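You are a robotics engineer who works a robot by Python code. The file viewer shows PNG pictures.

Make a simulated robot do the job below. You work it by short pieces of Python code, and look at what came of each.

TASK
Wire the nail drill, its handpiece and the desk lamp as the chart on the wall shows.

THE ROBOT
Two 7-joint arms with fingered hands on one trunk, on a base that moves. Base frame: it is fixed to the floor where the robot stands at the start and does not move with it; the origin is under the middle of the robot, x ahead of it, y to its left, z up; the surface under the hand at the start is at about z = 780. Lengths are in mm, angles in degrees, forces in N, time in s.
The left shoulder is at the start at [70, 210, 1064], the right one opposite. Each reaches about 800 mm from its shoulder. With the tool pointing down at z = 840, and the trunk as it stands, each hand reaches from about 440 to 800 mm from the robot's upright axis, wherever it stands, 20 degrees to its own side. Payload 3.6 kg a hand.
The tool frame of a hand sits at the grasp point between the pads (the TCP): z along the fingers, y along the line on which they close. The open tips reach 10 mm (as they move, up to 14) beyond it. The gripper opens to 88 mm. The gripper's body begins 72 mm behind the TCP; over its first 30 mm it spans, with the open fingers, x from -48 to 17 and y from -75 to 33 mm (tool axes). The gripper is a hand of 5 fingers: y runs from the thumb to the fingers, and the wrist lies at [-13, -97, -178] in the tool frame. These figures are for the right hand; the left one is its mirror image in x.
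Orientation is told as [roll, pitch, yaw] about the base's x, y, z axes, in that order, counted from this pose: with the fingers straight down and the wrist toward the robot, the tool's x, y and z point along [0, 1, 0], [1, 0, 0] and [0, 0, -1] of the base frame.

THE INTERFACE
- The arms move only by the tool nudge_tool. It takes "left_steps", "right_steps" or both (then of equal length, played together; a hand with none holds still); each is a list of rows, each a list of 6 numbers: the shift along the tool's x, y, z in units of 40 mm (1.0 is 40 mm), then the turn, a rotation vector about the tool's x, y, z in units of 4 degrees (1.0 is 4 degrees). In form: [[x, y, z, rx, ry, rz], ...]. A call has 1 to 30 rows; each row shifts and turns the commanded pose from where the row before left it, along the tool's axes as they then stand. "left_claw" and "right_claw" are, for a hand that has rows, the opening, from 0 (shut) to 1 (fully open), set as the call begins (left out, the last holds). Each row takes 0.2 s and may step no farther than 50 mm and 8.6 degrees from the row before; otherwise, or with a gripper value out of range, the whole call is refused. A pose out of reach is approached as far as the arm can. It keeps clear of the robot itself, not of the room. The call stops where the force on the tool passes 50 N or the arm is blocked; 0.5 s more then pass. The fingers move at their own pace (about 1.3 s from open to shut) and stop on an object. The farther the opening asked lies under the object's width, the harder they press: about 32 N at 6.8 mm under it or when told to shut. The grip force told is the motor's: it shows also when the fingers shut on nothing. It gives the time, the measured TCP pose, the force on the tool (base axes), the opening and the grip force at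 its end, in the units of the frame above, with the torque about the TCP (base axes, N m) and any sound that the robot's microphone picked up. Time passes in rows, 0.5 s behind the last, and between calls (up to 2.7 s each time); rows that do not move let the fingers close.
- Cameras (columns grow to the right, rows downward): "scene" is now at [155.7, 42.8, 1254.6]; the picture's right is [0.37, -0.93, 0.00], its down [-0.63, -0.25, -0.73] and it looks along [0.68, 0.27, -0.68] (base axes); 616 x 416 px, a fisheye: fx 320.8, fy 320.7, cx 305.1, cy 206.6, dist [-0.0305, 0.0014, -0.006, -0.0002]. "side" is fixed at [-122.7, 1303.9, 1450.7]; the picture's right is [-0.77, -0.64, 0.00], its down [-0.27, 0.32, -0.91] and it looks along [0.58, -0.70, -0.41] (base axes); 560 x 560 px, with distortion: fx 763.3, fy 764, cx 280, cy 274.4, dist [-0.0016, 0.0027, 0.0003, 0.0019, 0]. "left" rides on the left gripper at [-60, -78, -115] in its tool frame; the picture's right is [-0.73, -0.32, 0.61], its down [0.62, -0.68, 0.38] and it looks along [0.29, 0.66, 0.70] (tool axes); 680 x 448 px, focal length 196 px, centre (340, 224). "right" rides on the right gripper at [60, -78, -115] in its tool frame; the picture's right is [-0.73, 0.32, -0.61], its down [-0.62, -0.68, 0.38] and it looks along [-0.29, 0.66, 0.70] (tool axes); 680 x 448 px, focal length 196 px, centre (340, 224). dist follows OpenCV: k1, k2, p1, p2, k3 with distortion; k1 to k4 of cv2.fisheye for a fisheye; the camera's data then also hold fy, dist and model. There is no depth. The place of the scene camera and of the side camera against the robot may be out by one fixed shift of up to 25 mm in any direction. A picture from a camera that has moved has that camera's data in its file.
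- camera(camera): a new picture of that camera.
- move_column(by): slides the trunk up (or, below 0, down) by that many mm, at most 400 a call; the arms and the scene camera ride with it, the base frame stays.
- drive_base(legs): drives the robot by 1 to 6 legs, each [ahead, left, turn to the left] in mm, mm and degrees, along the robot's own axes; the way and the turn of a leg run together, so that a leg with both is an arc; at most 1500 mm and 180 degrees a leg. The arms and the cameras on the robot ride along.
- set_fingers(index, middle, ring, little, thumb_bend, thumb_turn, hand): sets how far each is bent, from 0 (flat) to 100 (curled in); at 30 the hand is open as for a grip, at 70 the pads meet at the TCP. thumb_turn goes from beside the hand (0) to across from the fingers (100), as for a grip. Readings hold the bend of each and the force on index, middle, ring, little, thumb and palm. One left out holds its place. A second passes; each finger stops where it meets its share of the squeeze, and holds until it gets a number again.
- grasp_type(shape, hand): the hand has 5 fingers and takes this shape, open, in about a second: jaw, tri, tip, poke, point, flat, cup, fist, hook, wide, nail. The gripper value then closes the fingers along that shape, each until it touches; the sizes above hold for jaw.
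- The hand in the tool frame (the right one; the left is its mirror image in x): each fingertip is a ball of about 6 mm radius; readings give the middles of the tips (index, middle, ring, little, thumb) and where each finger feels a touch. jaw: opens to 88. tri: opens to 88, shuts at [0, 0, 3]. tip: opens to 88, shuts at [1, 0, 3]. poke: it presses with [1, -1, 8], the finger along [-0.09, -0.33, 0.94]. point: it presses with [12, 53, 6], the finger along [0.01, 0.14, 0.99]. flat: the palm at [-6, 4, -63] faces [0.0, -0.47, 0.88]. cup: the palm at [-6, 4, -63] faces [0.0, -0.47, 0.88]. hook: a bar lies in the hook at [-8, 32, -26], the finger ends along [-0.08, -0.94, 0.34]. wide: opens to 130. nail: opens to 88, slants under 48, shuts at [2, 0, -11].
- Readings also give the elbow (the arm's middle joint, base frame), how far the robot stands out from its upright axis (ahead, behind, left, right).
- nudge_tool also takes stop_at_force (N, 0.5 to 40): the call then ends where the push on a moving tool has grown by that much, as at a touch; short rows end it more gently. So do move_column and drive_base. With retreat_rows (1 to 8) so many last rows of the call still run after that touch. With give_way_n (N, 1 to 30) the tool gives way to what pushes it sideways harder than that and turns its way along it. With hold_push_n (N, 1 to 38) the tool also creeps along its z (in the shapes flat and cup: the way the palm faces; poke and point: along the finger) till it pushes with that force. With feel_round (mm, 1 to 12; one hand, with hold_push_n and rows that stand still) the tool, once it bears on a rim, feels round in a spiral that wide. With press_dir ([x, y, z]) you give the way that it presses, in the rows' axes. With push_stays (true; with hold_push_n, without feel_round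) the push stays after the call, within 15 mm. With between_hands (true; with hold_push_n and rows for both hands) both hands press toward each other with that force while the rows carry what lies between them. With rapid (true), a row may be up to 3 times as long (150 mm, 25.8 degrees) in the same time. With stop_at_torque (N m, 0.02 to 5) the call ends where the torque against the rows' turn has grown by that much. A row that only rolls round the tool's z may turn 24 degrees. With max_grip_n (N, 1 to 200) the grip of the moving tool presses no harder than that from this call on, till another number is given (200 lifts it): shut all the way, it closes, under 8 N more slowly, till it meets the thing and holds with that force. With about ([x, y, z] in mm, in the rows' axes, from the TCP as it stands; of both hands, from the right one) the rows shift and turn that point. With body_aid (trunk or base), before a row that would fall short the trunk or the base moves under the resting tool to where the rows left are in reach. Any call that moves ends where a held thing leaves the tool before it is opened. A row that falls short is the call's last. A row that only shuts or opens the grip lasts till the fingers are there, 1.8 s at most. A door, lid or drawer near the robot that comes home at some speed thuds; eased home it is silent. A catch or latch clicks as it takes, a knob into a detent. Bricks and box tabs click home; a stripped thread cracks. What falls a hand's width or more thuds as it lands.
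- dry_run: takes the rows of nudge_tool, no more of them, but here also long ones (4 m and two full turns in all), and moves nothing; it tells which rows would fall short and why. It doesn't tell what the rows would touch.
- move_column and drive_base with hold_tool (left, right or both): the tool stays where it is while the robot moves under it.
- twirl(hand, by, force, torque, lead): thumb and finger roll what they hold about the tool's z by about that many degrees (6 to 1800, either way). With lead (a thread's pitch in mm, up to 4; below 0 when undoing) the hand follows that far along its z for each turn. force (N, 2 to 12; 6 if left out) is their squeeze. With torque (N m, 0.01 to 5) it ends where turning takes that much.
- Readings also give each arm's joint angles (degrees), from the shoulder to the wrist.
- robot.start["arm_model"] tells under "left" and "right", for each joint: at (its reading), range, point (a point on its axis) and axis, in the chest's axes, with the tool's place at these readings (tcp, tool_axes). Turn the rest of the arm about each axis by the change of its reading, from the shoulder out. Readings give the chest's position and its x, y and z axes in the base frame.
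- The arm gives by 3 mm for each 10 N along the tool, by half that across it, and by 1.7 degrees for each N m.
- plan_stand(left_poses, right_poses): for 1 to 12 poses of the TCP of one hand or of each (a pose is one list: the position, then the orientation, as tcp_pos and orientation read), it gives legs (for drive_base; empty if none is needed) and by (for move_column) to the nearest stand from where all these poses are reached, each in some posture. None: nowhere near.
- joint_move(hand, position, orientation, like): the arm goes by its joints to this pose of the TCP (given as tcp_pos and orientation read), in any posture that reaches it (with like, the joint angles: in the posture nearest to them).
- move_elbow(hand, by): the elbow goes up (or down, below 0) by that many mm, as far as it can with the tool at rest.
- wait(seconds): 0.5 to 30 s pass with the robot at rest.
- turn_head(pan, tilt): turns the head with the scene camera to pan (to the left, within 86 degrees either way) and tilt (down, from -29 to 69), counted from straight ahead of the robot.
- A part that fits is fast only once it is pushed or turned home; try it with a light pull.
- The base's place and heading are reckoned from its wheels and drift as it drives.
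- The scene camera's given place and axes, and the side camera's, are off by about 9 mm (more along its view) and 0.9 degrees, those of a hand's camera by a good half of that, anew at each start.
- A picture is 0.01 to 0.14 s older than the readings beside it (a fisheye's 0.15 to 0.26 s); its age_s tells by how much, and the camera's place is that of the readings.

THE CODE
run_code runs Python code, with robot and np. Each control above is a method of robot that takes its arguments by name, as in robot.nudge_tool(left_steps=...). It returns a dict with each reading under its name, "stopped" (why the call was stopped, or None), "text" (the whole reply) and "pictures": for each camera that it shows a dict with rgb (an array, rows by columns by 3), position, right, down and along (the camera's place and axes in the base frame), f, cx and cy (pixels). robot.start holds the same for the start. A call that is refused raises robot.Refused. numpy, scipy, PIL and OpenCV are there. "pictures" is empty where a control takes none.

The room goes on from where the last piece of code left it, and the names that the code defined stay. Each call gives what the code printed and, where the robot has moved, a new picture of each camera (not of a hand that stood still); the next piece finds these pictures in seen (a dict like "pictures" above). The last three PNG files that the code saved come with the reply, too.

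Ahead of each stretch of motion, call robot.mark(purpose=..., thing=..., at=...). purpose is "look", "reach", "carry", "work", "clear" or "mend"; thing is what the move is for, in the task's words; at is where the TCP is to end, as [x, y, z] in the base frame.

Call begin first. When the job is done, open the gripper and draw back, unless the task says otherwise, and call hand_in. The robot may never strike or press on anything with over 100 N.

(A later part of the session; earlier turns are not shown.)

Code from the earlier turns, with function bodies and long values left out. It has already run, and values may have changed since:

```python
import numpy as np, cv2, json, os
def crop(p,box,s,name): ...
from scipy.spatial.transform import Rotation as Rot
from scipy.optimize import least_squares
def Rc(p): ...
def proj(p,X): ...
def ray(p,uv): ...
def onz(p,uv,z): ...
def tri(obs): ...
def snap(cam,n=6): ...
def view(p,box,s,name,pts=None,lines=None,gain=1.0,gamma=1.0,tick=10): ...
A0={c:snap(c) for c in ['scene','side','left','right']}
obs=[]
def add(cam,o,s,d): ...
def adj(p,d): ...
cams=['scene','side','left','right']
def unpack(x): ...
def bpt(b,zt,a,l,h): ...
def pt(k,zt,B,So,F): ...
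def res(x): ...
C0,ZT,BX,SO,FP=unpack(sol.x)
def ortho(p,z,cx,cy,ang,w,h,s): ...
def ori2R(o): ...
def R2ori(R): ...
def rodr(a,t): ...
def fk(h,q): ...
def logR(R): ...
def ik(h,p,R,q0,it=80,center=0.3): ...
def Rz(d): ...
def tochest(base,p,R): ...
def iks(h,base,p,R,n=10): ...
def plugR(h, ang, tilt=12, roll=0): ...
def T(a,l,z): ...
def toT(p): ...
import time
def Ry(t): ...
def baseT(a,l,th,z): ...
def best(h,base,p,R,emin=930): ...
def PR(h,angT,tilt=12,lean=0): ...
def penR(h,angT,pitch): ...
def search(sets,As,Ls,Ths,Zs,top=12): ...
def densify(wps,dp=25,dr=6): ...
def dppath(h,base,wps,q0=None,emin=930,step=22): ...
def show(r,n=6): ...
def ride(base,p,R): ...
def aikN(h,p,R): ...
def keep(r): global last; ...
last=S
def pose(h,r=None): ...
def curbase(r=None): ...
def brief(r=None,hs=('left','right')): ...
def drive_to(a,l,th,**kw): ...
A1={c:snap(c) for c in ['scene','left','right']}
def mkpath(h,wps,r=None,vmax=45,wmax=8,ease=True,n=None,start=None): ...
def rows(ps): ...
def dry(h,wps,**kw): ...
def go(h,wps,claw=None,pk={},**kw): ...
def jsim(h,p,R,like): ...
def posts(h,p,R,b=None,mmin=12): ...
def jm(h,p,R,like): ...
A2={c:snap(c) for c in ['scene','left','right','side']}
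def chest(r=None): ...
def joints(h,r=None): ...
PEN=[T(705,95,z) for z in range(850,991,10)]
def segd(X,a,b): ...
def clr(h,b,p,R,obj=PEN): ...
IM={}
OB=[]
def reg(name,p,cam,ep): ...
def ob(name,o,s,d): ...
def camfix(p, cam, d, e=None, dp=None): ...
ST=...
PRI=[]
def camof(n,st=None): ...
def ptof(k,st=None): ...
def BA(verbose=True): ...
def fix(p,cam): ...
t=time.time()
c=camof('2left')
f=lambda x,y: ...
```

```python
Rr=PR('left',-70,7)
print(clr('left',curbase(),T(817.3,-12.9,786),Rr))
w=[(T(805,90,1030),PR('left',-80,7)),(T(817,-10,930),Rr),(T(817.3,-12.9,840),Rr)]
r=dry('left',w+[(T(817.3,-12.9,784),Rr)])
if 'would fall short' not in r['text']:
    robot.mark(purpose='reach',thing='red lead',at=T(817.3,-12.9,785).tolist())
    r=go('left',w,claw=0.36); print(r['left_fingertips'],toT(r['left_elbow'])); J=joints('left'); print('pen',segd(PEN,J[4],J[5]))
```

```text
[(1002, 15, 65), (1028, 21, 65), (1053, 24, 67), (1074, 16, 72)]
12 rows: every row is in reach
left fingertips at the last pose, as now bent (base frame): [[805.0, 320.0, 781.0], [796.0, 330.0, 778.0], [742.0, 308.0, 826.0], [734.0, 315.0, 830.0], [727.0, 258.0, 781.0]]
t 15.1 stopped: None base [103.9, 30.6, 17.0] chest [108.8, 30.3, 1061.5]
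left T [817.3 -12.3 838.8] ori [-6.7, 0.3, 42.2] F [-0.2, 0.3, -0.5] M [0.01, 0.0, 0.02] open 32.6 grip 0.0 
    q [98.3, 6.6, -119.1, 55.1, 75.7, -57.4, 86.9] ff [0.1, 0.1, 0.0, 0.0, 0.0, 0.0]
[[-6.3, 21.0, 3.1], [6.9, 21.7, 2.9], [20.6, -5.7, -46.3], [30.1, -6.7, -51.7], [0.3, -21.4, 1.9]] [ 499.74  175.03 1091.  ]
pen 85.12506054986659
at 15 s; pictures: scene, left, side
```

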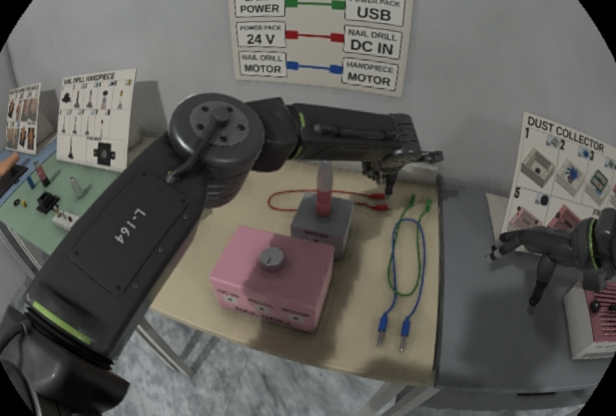

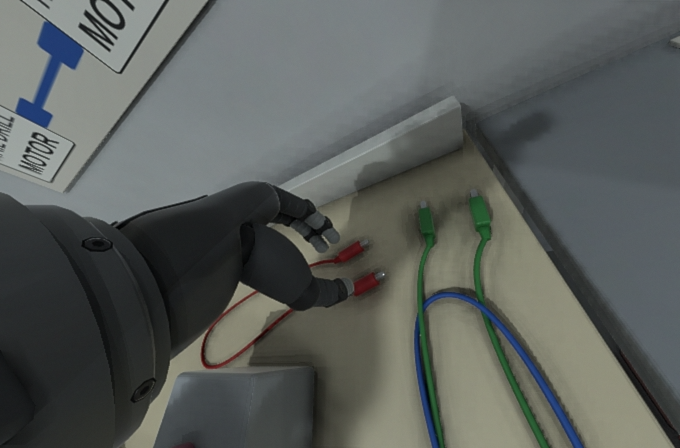

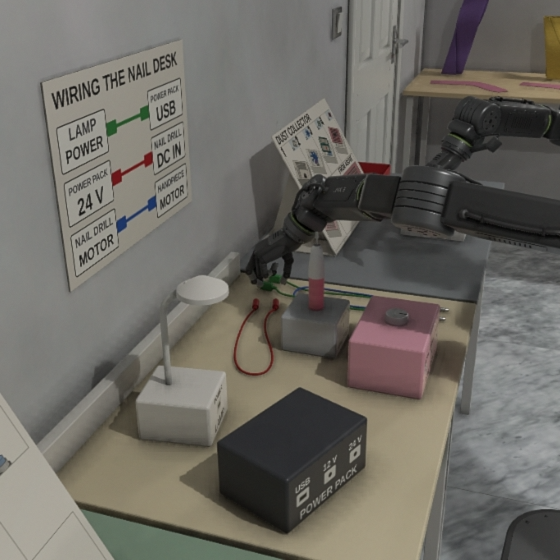

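```python
A3={c:snap(c) for c in ['left','right','side']}
def tips(h,r=None):
    r=r or last; p,R=pose(h,r); return np.array(r[h+'_fingertips'])@R.T+p
c=fix(A3['left'],'left'); tp=tips('left')[[0,1,4]]
view(c,(280,180,510,330),6,'a.png',pts=proj(c,np.vstack([tp,[ptof(k) for k in('rN','rF','gL','gR')]])),gain=1.7)
c=fix(A3['right'],'right'); view(c,(300,80,420,200),9,'b.png',pts=proj(c,np.vstack([tp,[ptof(k) for k in('rN','rF')]])),gain=1.7)
c=fix(A3['side'],'side'); view(c,(230,170,370,320),8,'c.png',pts=proj(c,np.vstack([tp,[ptof(k) for k in('rN','rF')]])),gain=2)
```

```text
at 15 s; pictures: a.png, b.png, c.png
```

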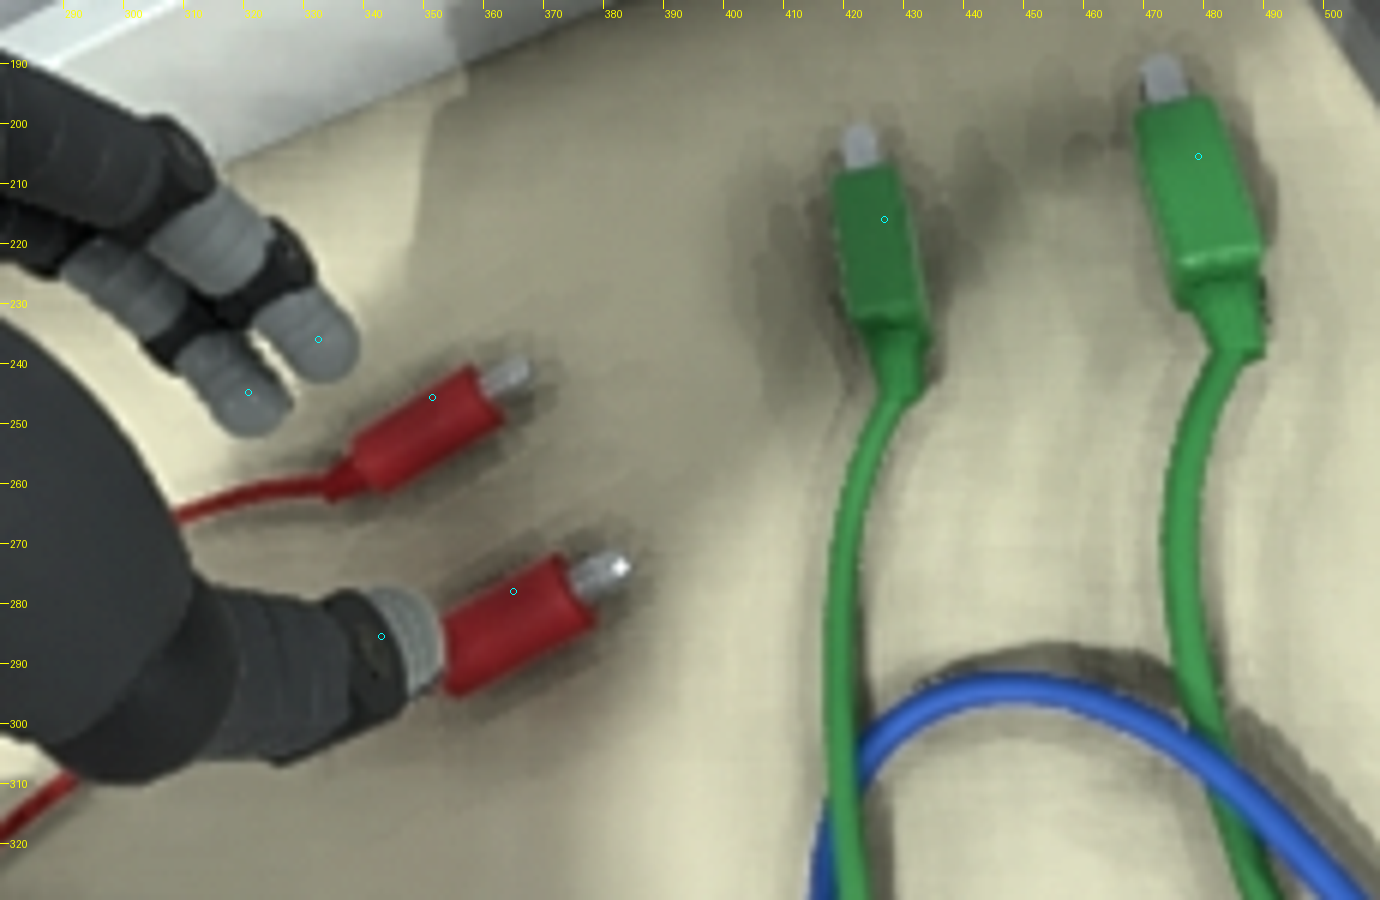

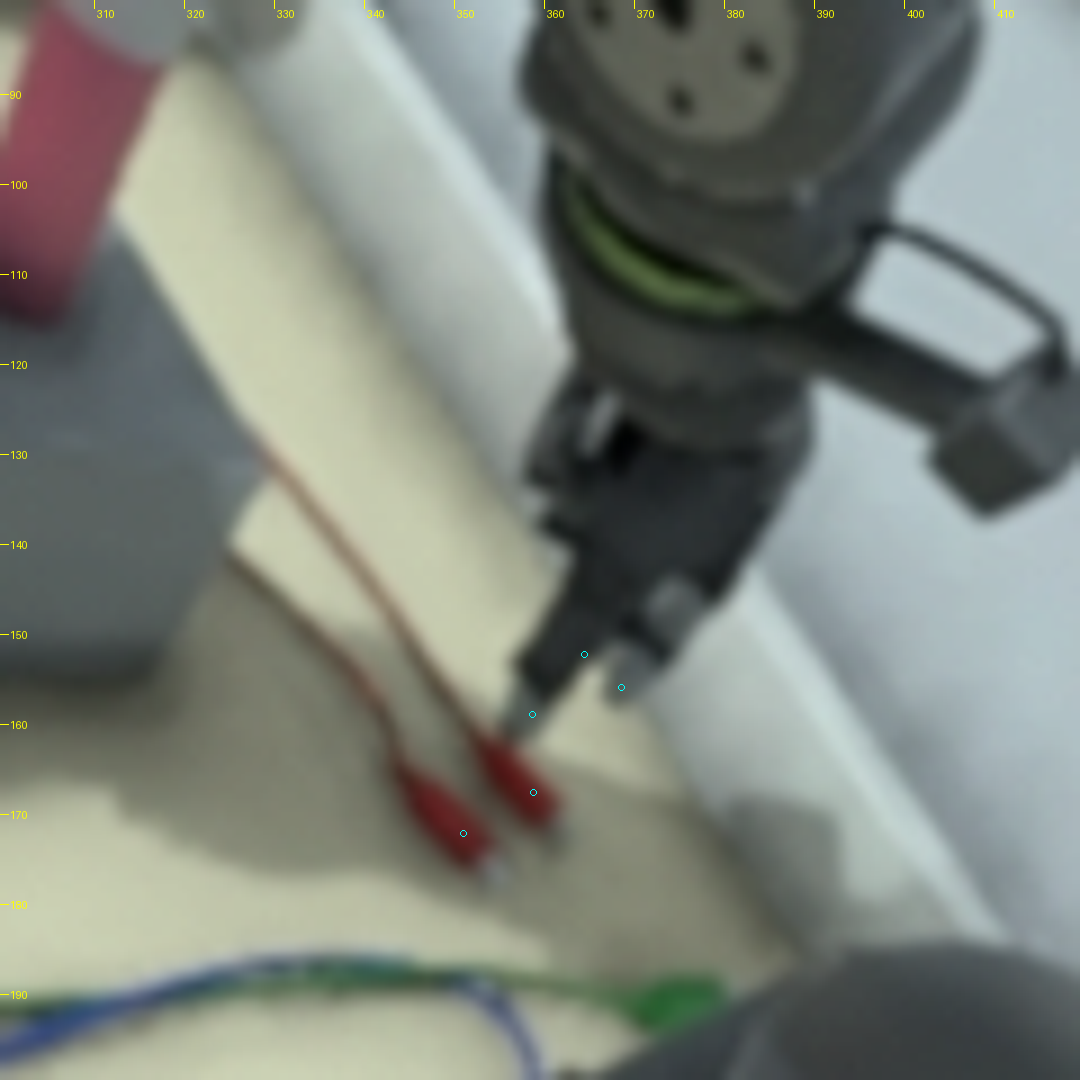

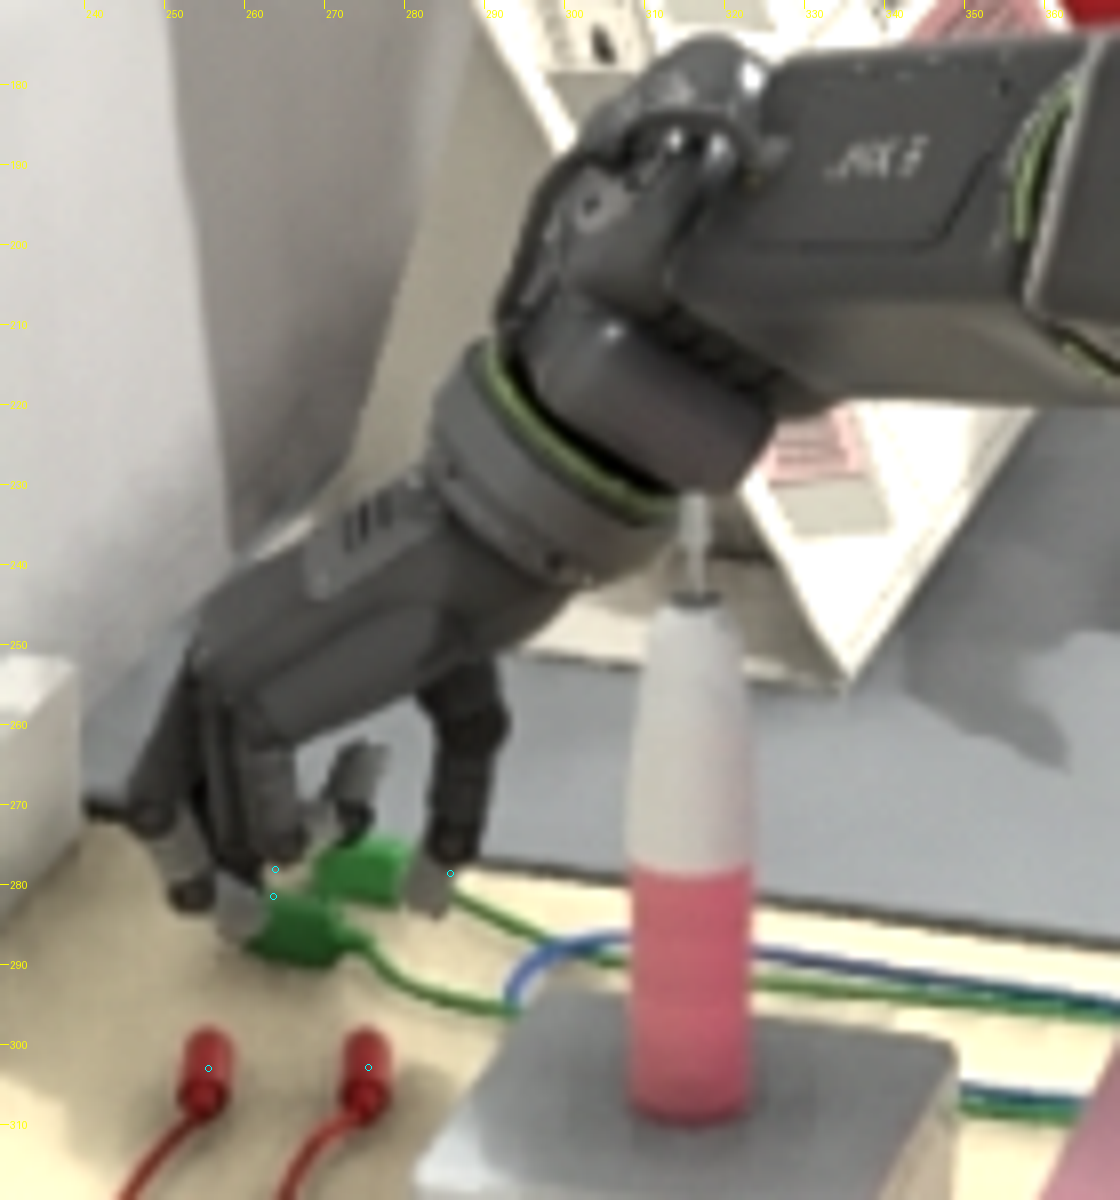

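```python
def px(o,s,x,y): return np.array([o[0]+x/s-.5,o[1]+y/s-.5])
def locate(c,X,uv,sig=.6,sp=6,sr=.4):
    # rigid correction (about the camera) that makes camera c see world points X at uv; returns the corrected camera and a map world->reading frame
    X=np.array(X);uv=np.array(uv)
    f=lambda d:np.r_[((proj(adj(c,d),X)-uv)/np.reshape(sig,(-1,1))).ravel(),d[:3]/sp,d[3:]/sr]
    s=least_squares(f,np.zeros(6),loss='soft_l1'); d=s.x; Q=Rot.from_rotvec(np.radians(d[3:])).as_matrix()
    cov=np.linalg.inv(s.jac.T@s.jac)
    print('corr T',toT(d[:3]),d[3:],'sd',np.sqrt(np.diag(cov))[:3],'res',(proj(adj(c,d),X)-uv).round(1).tolist())
    return adj(c,d),(lambda Y:(np.array(Y)-c['position']-d[:3])@Q+c['position'])
c=fix(A3['left'],'left'); f=lambda x,y:px((280,180),6,x,y)
c2,W2R=locate(c,[ptof(k) for k in('rN','rF','gL','gR')],[f(510,625),f(426,430),f(880,255),f(1200,205)])
zz=W2R(ptof('rN'))[2]; print('rN in reading frame',toT(W2R(ptof('rN'))))
print('near: tip, front, rear',toT(onz(c,[f(628,563),f(577,588),f(440,660)],zz)),'edges',toT(onz(c,[f(558,553),f(597,622)],zz)))
print('far: tip, front, rear, relief',toT(onz(c,[f(530,370),f(487,395),f(365,466),f(328,488)],zz)))
print('green L',toT(onz(c2,[f(843,128),f(876,126),f(835,175),f(893,168),f(853,325),f(920,320),f(897,400)],792)))
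```

```text
corr T [ 5.13 -1.96  1.68] [-0.13 -0.1   0.22] sd [1.48 1.45 1.36] res [[-0.3, 0.5], [0.4, -0.2], [0.4, 0.4], [-0.4, -0.9]]
rN in reading frame [812.27 -12.11 782.72]
near: tip, front, rear [[818.54 -32.93 782.72]
 [816.33 -24.27 782.72]
 [809.33   0.23 782.72]] edges [[822.43 -21.89 782.72]
 [810.62 -26.71 782.72]]
far: tip, front, rear, relief [[855.62 -20.98 782.72]
 [853.2  -12.43 782.72]
 [846.05  12.87 782.72]
 [843.7   20.86 782.72]]
green L [[882.94 -83.16 792.  ]
 [881.26 -87.78 792.  ]
 [874.82 -79.97 792.  ]
 [872.78 -88.1  792.  ]
 [848.8  -76.24 792.  ]
 [846.81 -84.94 792.  ]
 [835.87 -78.94 792.  ]]
at 15 s; pictures: none, as the robot has not moved
```

```python
def lin(h,d,n,r=None):
    R=pose(h,r)[1]; return [np.r_[R.T@np.array(d,float)/n/40,0,0,0].tolist()]*n
def touch(h,d,n,F,pre=[],**kw):
    r=keep(robot.nudge_tool(**{h+'_steps':pre+lin(h,d,n)},stop_at_force=F,**kw)); brief(r,(h,)); return r
Rr=PR('left',-72,7)
robot.mark(purpose='reach',thing='red lead',at=T(812.2,-9.9,786).tolist())
go('left',[(T(812.2,-9.9,815),Rr),(T(812.2,-9.9,794),Rr)],pk=dict(vmax=18))
J=joints('left'); print('pen',segd(PEN,J[4],J[5]))
r=touch('left',[0,0,-13],11,2.5); print(r['text'][:1200])
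```

```text
t 16.7 stopped: None base [103.9, 30.6, 17.0] chest [109.0, 30.0, 1063.9]
left T [813.2  -9.5 793.8] ori [-7.0, -0.1, 39.7] F [-0.1, -0.5, 1.6] M [0.05, 0.0, 0.01] open 32.6 grip 0.1 
    q [92.5, 8.0, -117.4, 56.0, 68.4, -54.1, 88.8] ff [0.0, 1.5, 0.1, 0.0, 0.1, 0.0]
pen 67.27330771445462
t 17.9 stopped: stopped in row 4 (left hand): the force on the tool changed by as much as was asked; the commanded pose now lies on the row's line, as far along as the tool got base [103.9, 30.6, 17.0] chest [108.9, 30.0, 1063.8]
left T [814.5 -10.2 793.4] ori [-6.9, -0.5, 39.8] F [-0.6, -1.3, 1.2] M [0.04, -0.03, -0.01] open 31.8 grip 0.1 
    q [92.4, 7.7, -117.4, 55.5, 68.2, -54.1, 88.7] ff [0.1, 2.3, 0.0, 0.0, 0.1, 0.0]
time: 17.9
left_tcp_pos: [760.0, 293.0, 793.4]
left_orientation: [-6.9, -0.5, 39.8]
left_contact_force: [-0.6, -1.3, 1.2]
left_ft_torque: [0.04, -0.03, -0.01]
left_opening: 31.8
left_gripper_force: 0.1
left_shape: tri
left_bend: [56.0, 56.0, 95.0, 96.0, 55.0, 100.0]
left_finger forces: [0.1, 2.3, 0.0, 0.0, 0.1, 0.0]
left_fingertips: [[-6.3, 21.0, 3.1], [7.8, 21.1, 2.7], [20.6, -5.7, -46.3], [30.1, -6.7, -51.7], [0.3, -21.4, 1.9]]
left_touch: [-, [8.0, 34.5, 1.5], -, -, -]
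left_joint angles: [92.4, 7.7, -117.4, 55.5, 68.2, -54.1, 88.7]
left_elbow: [402.7, 356.3, 1062.7]
right_tcp_pos: [580.0, 4.9, 938.7]
right_orientation: [8.1, 0.1, 56.8]
right_contact_force: [0.2, 0.4, 0.3]
right_ft_torque: [-0.01, 0.0, -0.01]
right_opening: 87.7
right_gripper_force: 0.1
right_shape: jaw
right_bend: [30.0, 30.0, 30.0, 30.0, 30.0, 97.0]
right_finger forces: [0.0, 0.0, 0.0, 0.0, 0.0, 0.0]
right_fingertips: [[5.4, 49.0, 1.2], [-8.7, 50.4, 3.2], [-23.0, 50.1, -0.1], [-36.6, 48.2, -16.3], [0.1, -50.3, 0.8]]
right_joint angles: [85.0, 66.4, -73.9, 124.5, 89.5, -63.3, 21.8]
right_elbow: [454.4, -363.2, 1060.2]
left joints allow a turn about the tool's z of: [40.0, -30.0]
trunk travel left (down, up): [-6
at 18 s; pictures: scene, left, side
```

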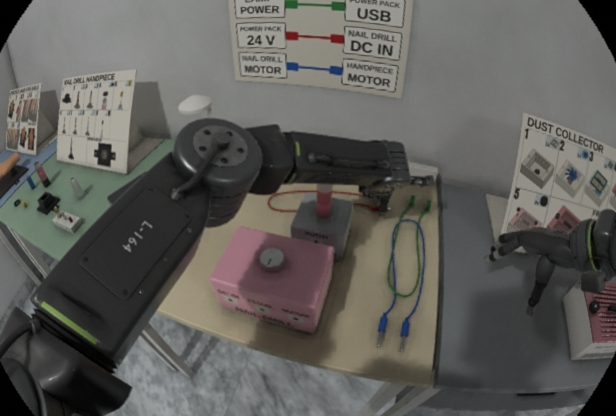

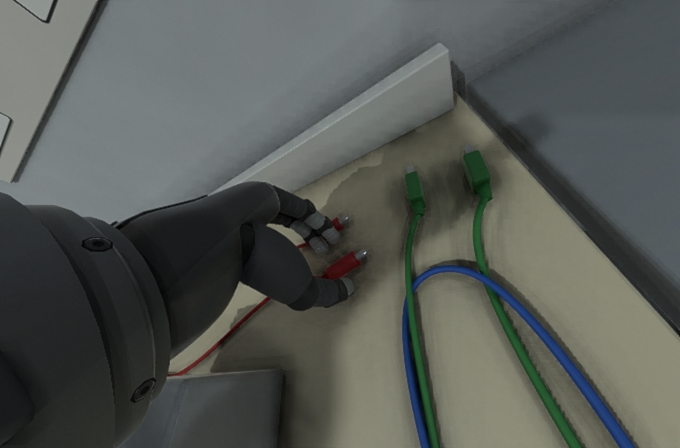

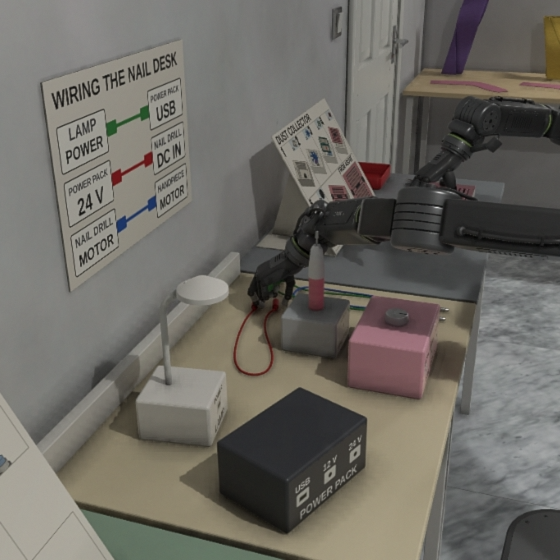

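```python
A4={c:snap(c) for c in ['left','right','side']}
c=fix(A4['left'],'left'); tp=tips('left')[[0,1,4]]
view(c,(280,190,390,320),9,'a.png',pts=proj(c,tp),gain=2.2)
c=fix(A4['right'],'right'); view(c,(320,130,390,190),14,'b.png',gain=2.2)
c=fix(A4['side'],'side'); view(c,(230,240,320,320),12,'c.png',gain=2.5)
```

```text
at 18 s; pictures: a.png, b.png, c.png
```

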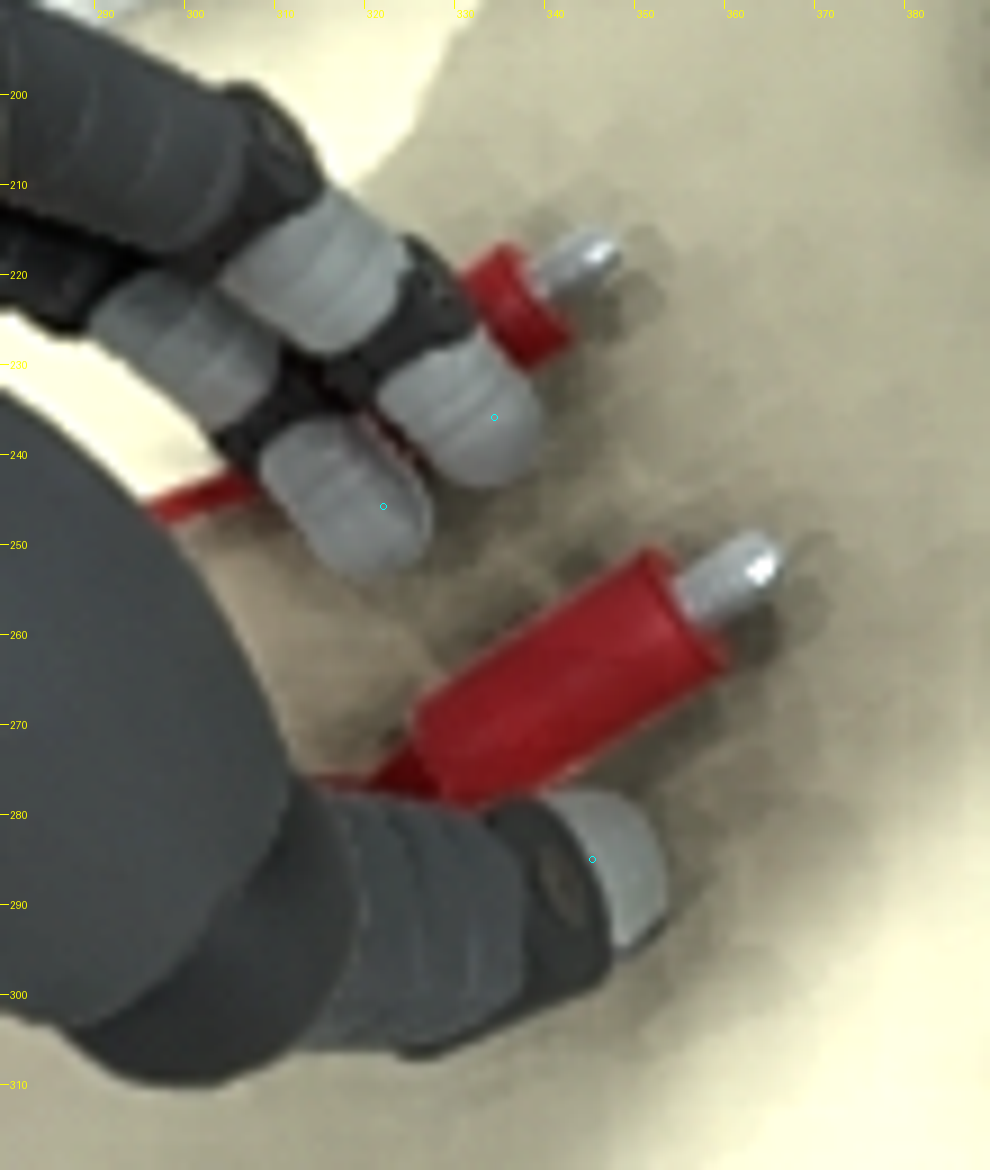

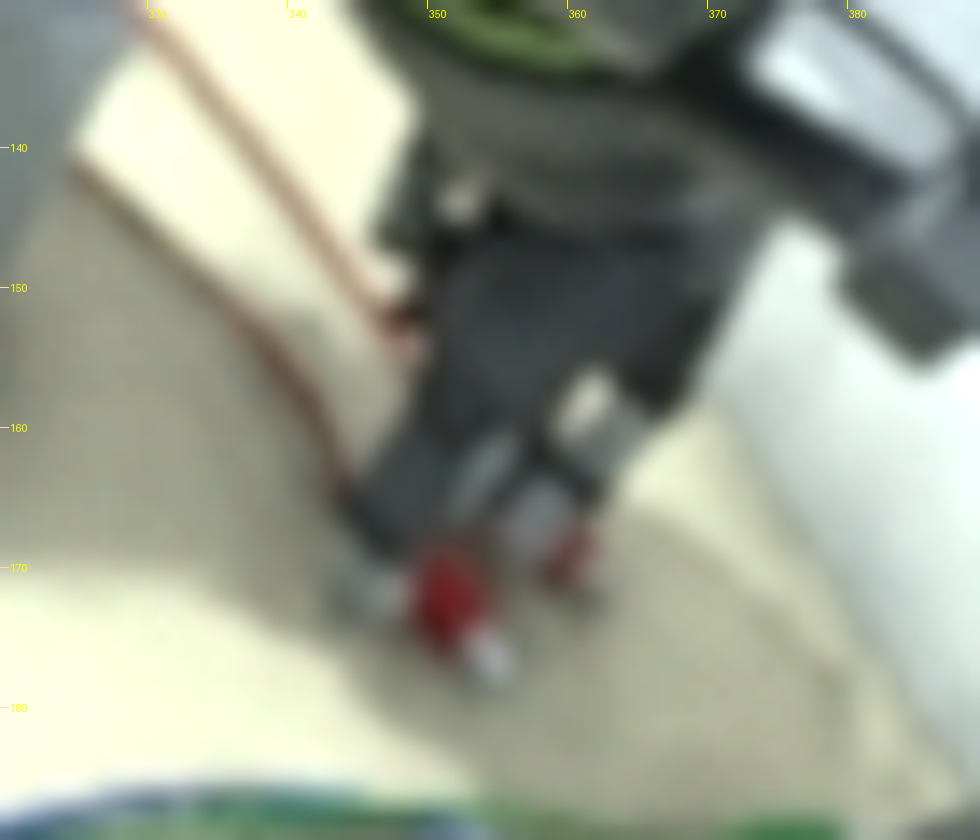

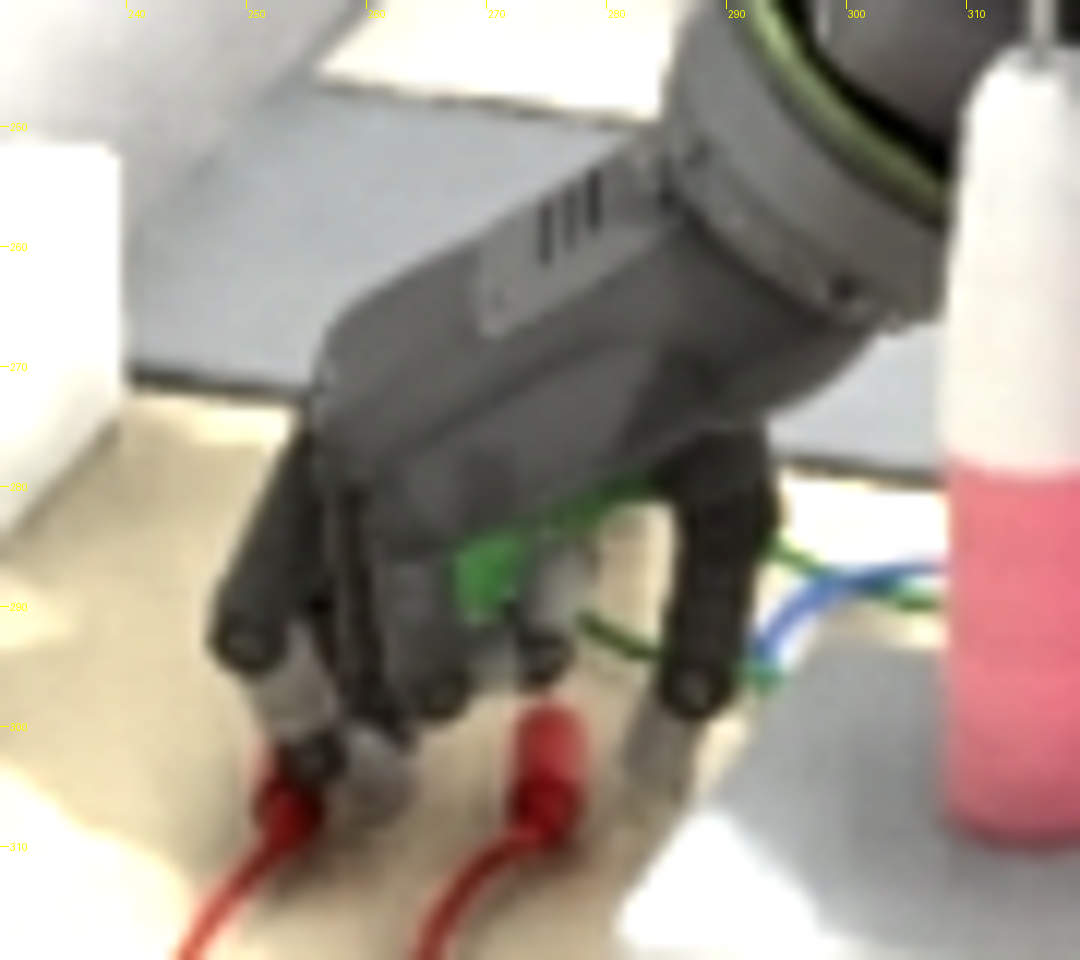

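```python
c=fix(A4['left'],'left'); f=lambda x,y:px((280,190),9,x,y); p,R=pose('left')
for zz in(783,786): print(((onz(c,[f(778,548),f(688,607),f(440,765)],zz)-p)@R).round(1))
y=R[:,1].copy(); y[2]=0
pre=lin('left',-4*y+[0,0,1],1)+[[0]*6]*2
r=touch('left',[0,0,-12],12,2.5,pre=pre,left_claw=0.27); print(r['left_touch'] if 'left_touch' in r else None,r['left_fingertips'])
```

```text
[[-21.2  -2.3  13. ]
 [-11.9  -2.2  11.9]
 [ 14.8  -1.6   8.7]]
[[-22.1  -4.1  10.1]
 [-13.   -4.1   9. ]
 [ 13.1  -3.5   5.8]]
t 19.4 stopped: stopped in row 4 (left hand): the force on the tool changed by as much as was asked; the commanded pose now lies on the row's line, as far along as the tool got base [103.9, 30.6, 17.0] chest [109.2, 30.2, 1063.8]
left T [808.5 -12.4 793.6] ori [-6.9, -0.2, 39.8] F [-0.1, 0.8, 0.1] M [0.0, -0.02, 0.0] open 20.7 grip 0.1 
    q [92.8, 8.2, -117.4, 57.3, 67.7, -54.6, 89.9] ff [0.1, 0.1, 0.0, 0.0, 0.0, 0.1]
None [[-6.8, 17.7, 4.0], [8.0, 17.6, 2.9], [20.2, -6.0, -47.2], [30.7, -6.5, -52.3], [0.0, -18.2, 2.7]]
at 20 s; pictures: scene, left, side
```

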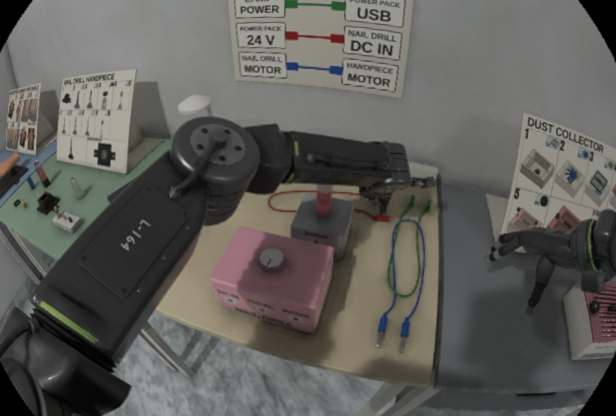

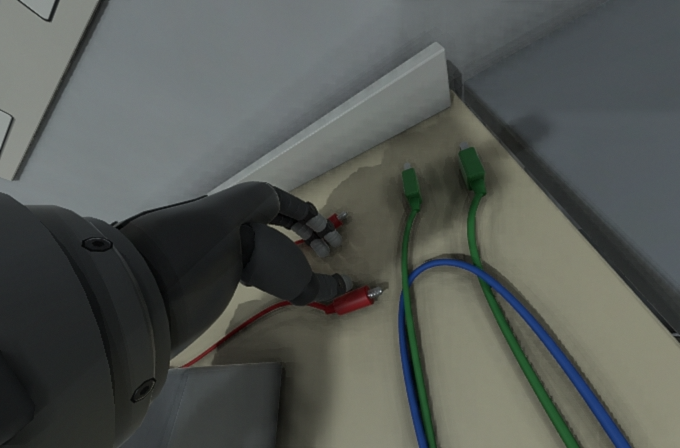

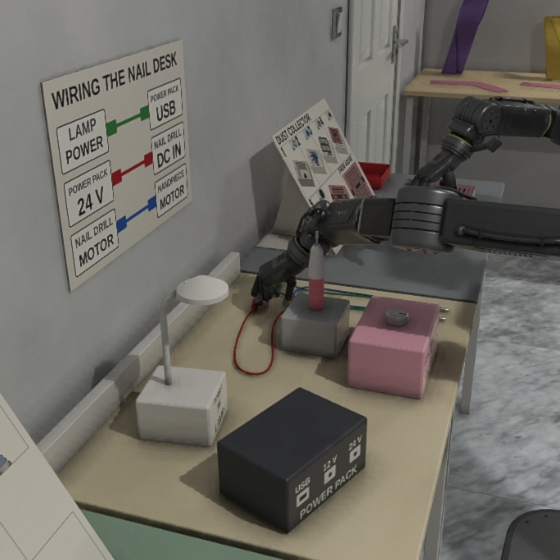

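```python
print(last['text'])
A5={c:snap(c) for c in ['left','right','side','scene']}
c=fix(A5['left'],'left'); tp=tips('left')[[0,1,4]]
view(c,(260,190,410,340),7,'a.png',pts=proj(c,tp),gain=2.2)
c=fix(A5['right'],'right'); view(c,(310,130,390,195),13,'b.png',gain=2.2)
c=fix(A5['side'],'side'); view(c,(225,240,320,380),8,'c.png',gain=2.5)
```

```text
time: 19.4
left_tcp_pos: [755.3, 288.7, 793.6]
left_orientation: [-6.9, -0.2, 39.8]
left_contact_force: [-0.1, 0.8, 0.1]
left_ft_torque: [0.0, -0.02, 0.0]
left_opening: 20.7
left_gripper_force: 0.1
left_shape: tri
left_bend: [58.0, 59.0, 95.0, 96.0, 61.0, 100.0]
left_finger forces: [0.1, 0.1, 0.0, 0.0, 0.0, 0.1]
left_fingertips: [[-6.8, 17.7, 4.0], [8.0, 17.6, 2.9], [20.2, -6.0, -47.2], [30.7, -6.5, -52.3], [0.0, -18.2, 2.7]]
left_joint angles: [92.8, 8.2, -117.4, 57.3, 67.7, -54.6, 89.9]
left_elbow: [397.3, 357.6, 1063.6]
right_tcp_pos: [580.0, 4.9, 938.8]
right_orientation: [8.1, 0.1, 56.8]
right_contact_force: [0.2, 0.3, 0.3]
right_ft_torque: [0.01, -0.04, 0.02]
right_opening: 87.7
right_gripper_force: 0.1
right_shape: jaw
right_bend: [30.0, 30.0, 30.0, 30.0, 30.0, 97.0]
right_finger forces: [0.0, 0.0, 0.0, 0.0, 0.0, 0.1]
right_fingertips: [[5.4, 49.0, 1.2], [-8.7, 50.4, 3.2], [-23.0, 50.1, -0.1], [-36.6, 48.2, -16.3], [0.1, -50.3, 0.8]]
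right_joint angles: [85.0, 66.5, -73.9, 124.6, 89.5, -63.3, 21.8]
right_elbow: [454.4, -363.2, 1060.2]
left joints allow a turn about the tool's z of: [40.0, -30.0]
trunk travel left (down, up): [-600.0, 340.0]
robot x, y, heading: [103.9, 30.6, 17.0]
stands out: [742.0, 267.0, 306.0, 550.0]
chest position: [109.2, 30.2, 1063.8]
chest axes: [[0.9566, 0.2913, -0.0031], [-0.2913, 0.9566, 0.001], [0.0033, -0.0001, 1.0]]
head pan, tilt: [21.8, 42.9]
stopped in row 4 (left hand): the force on the tool changed by as much as was asked; the commanded pose now lies on the row's line, as far along as the tool got
at 20 s; pictures: a.png, b.png, c.png
```

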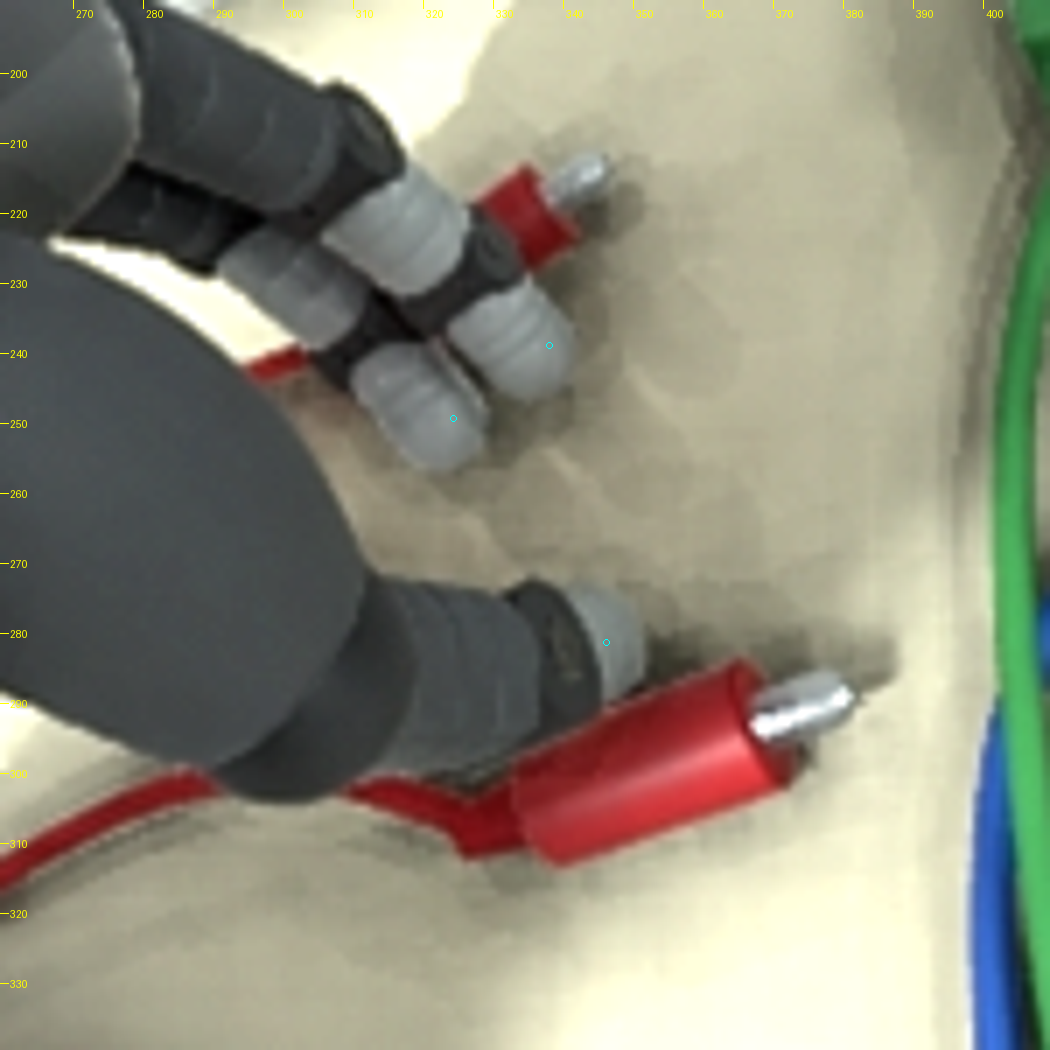

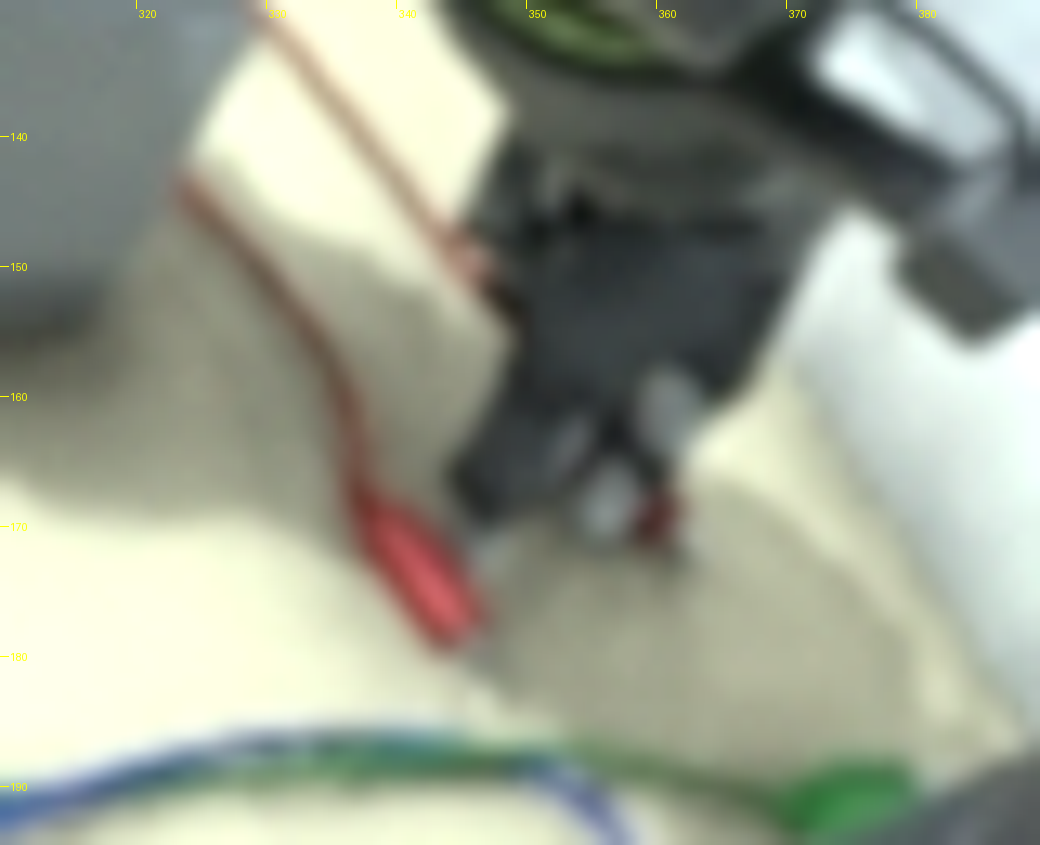

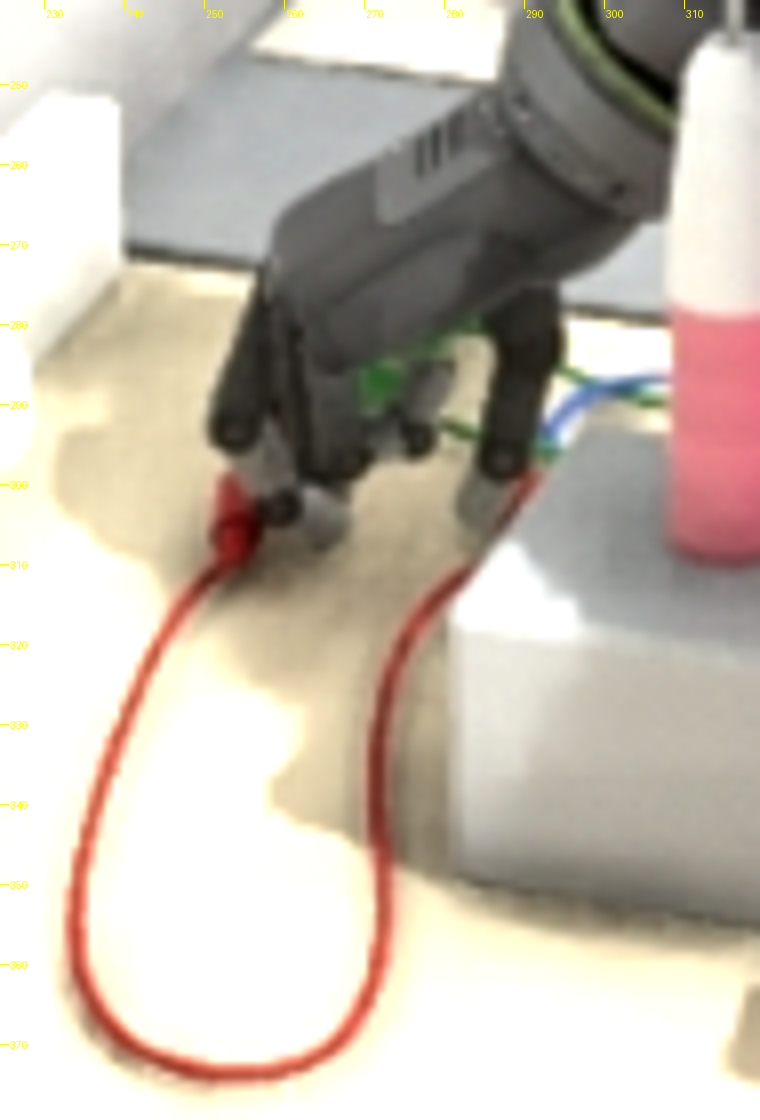

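```python
c=fix(A5['left'],'left'); f=lambda x,y:px((260,190),7,x,y); p,R=pose('left')
for zz in(781,784,787,790):
    X=onz(c,[f(852,693),f(766,722),f(537,820),f(740,660),f(795,785)],zz); print(zz,toT(X[:3]).round(1).tolist(),'len',np.linalg.norm(X[1]-X[2]).round(1),'tool',((X[1:3]-p)@R).round(1).tolist())
# far plug and green plugs as height references, from the views at 839 and 794
c3=fix(A3['left'],'left'); c4=fix(A4['left'],'left'); f3=lambda x,y:px((280,180),6,x,y); f4=lambda x,y:px((280,190),9,x,y)
for a,b in((f3(628,563),f4(778,548)),(f3(577,588),f4(688,607)),(f3(530,370),f4(615,245))):
    X,e=tri([(c3,a),(c4,b)]); print(toT(X),e)
view(A5['scene'],(340,170,440,240),12,'a.png',gain=2)
```

```text
781 [[784.2, -39.4, 781.0], [783.3, -30.2, 781.0], [778.5, -3.4, 781.0]] len 27.2 tool [[-7.5, -29.5, 13.5], [19.2, -25.8, 10.3]]
784 [[783.3, -40.4, 784.0], [782.4, -31.4, 784.0], [777.8, -5.2, 784.0]] len 26.6 tool [[-8.7, -30.7, 10.6], [17.4, -27.0, 7.5]]
787 [[782.4, -41.3, 787.0], [781.5, -32.6, 787.0], [777.0, -7.0, 787.0]] len 26.0 tool [[-9.9, -31.9, 7.7], [15.6, -28.3, 4.7]]
790 [[781.6, -42.3, 790.0], [780.7, -33.7, 790.0], [776.3, -8.8, 790.0]] len 25.3 tool [[-11.2, -33.1, 4.9], [13.7, -29.6, 1.9]]
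[816.58 -34.48 788.25] [[-0.2, 0.1], [0.2, -0.1]]
[815.08 -25.13 786.06] [[-0.3, 0.2], [0.4, -0.3]]
[851.76 -23.37 789.51] [[-0.2, 0.1], [0.2, -0.1]]
at 20 s; pictures: a.png
```

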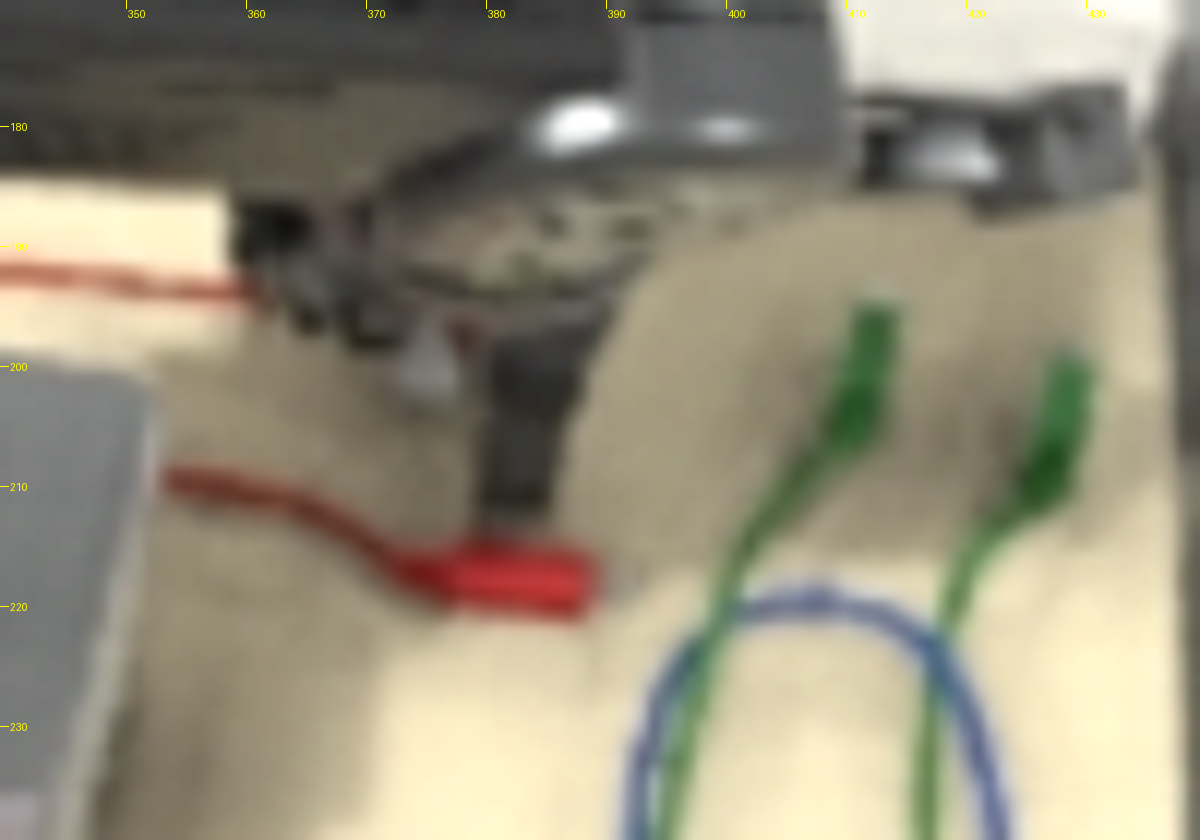

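```python
Rr=PR('left',-78,7); p,R=pose('left')
print(clr('left',curbase(),T(779,-17.6,790),Rr))
robot.mark(purpose='mend',thing='red lead',at=T(779,-17.6,790).tolist())
go('left',[(p+T(2,0,16),R),(T(790,-16,815),Rr),(T(779,-17.6,808),Rr)],claw=0.36,pk=dict(vmax=12))
J=joints('left'); print('pen',segd(PEN,J[4],J[5]))
c=fix(snap('left',2),'left'); view(c,(280,190,410,340),7,'a.png',pts=proj(c,tips('left')[[0,1,4]]),gain=2.2)
```

```text
[(1013, 15, 75), (1050, 22, 75), (1084, 24, 78)]
t 21.6 stopped: None base [103.9, 30.6, 17.0] chest [109.2, 30.3, 1063.8]
left T [779.9 -16.  808.7] ori [-7.3, -0.1, 33.8] F [-0.6, -0.4, 0.2] M [0.0, 0.04, -0.01] open 28.0 grip 0.0 
    q [96.3, 14.0, -116.5, 70.8, 64.5, -55.0, 91.7] ff [0.0, 0.1, 0.0, 0.0, 0.0, 0.0]
pen 80.24648424232956
at 22 s; pictures: scene, left, side, a.png
```

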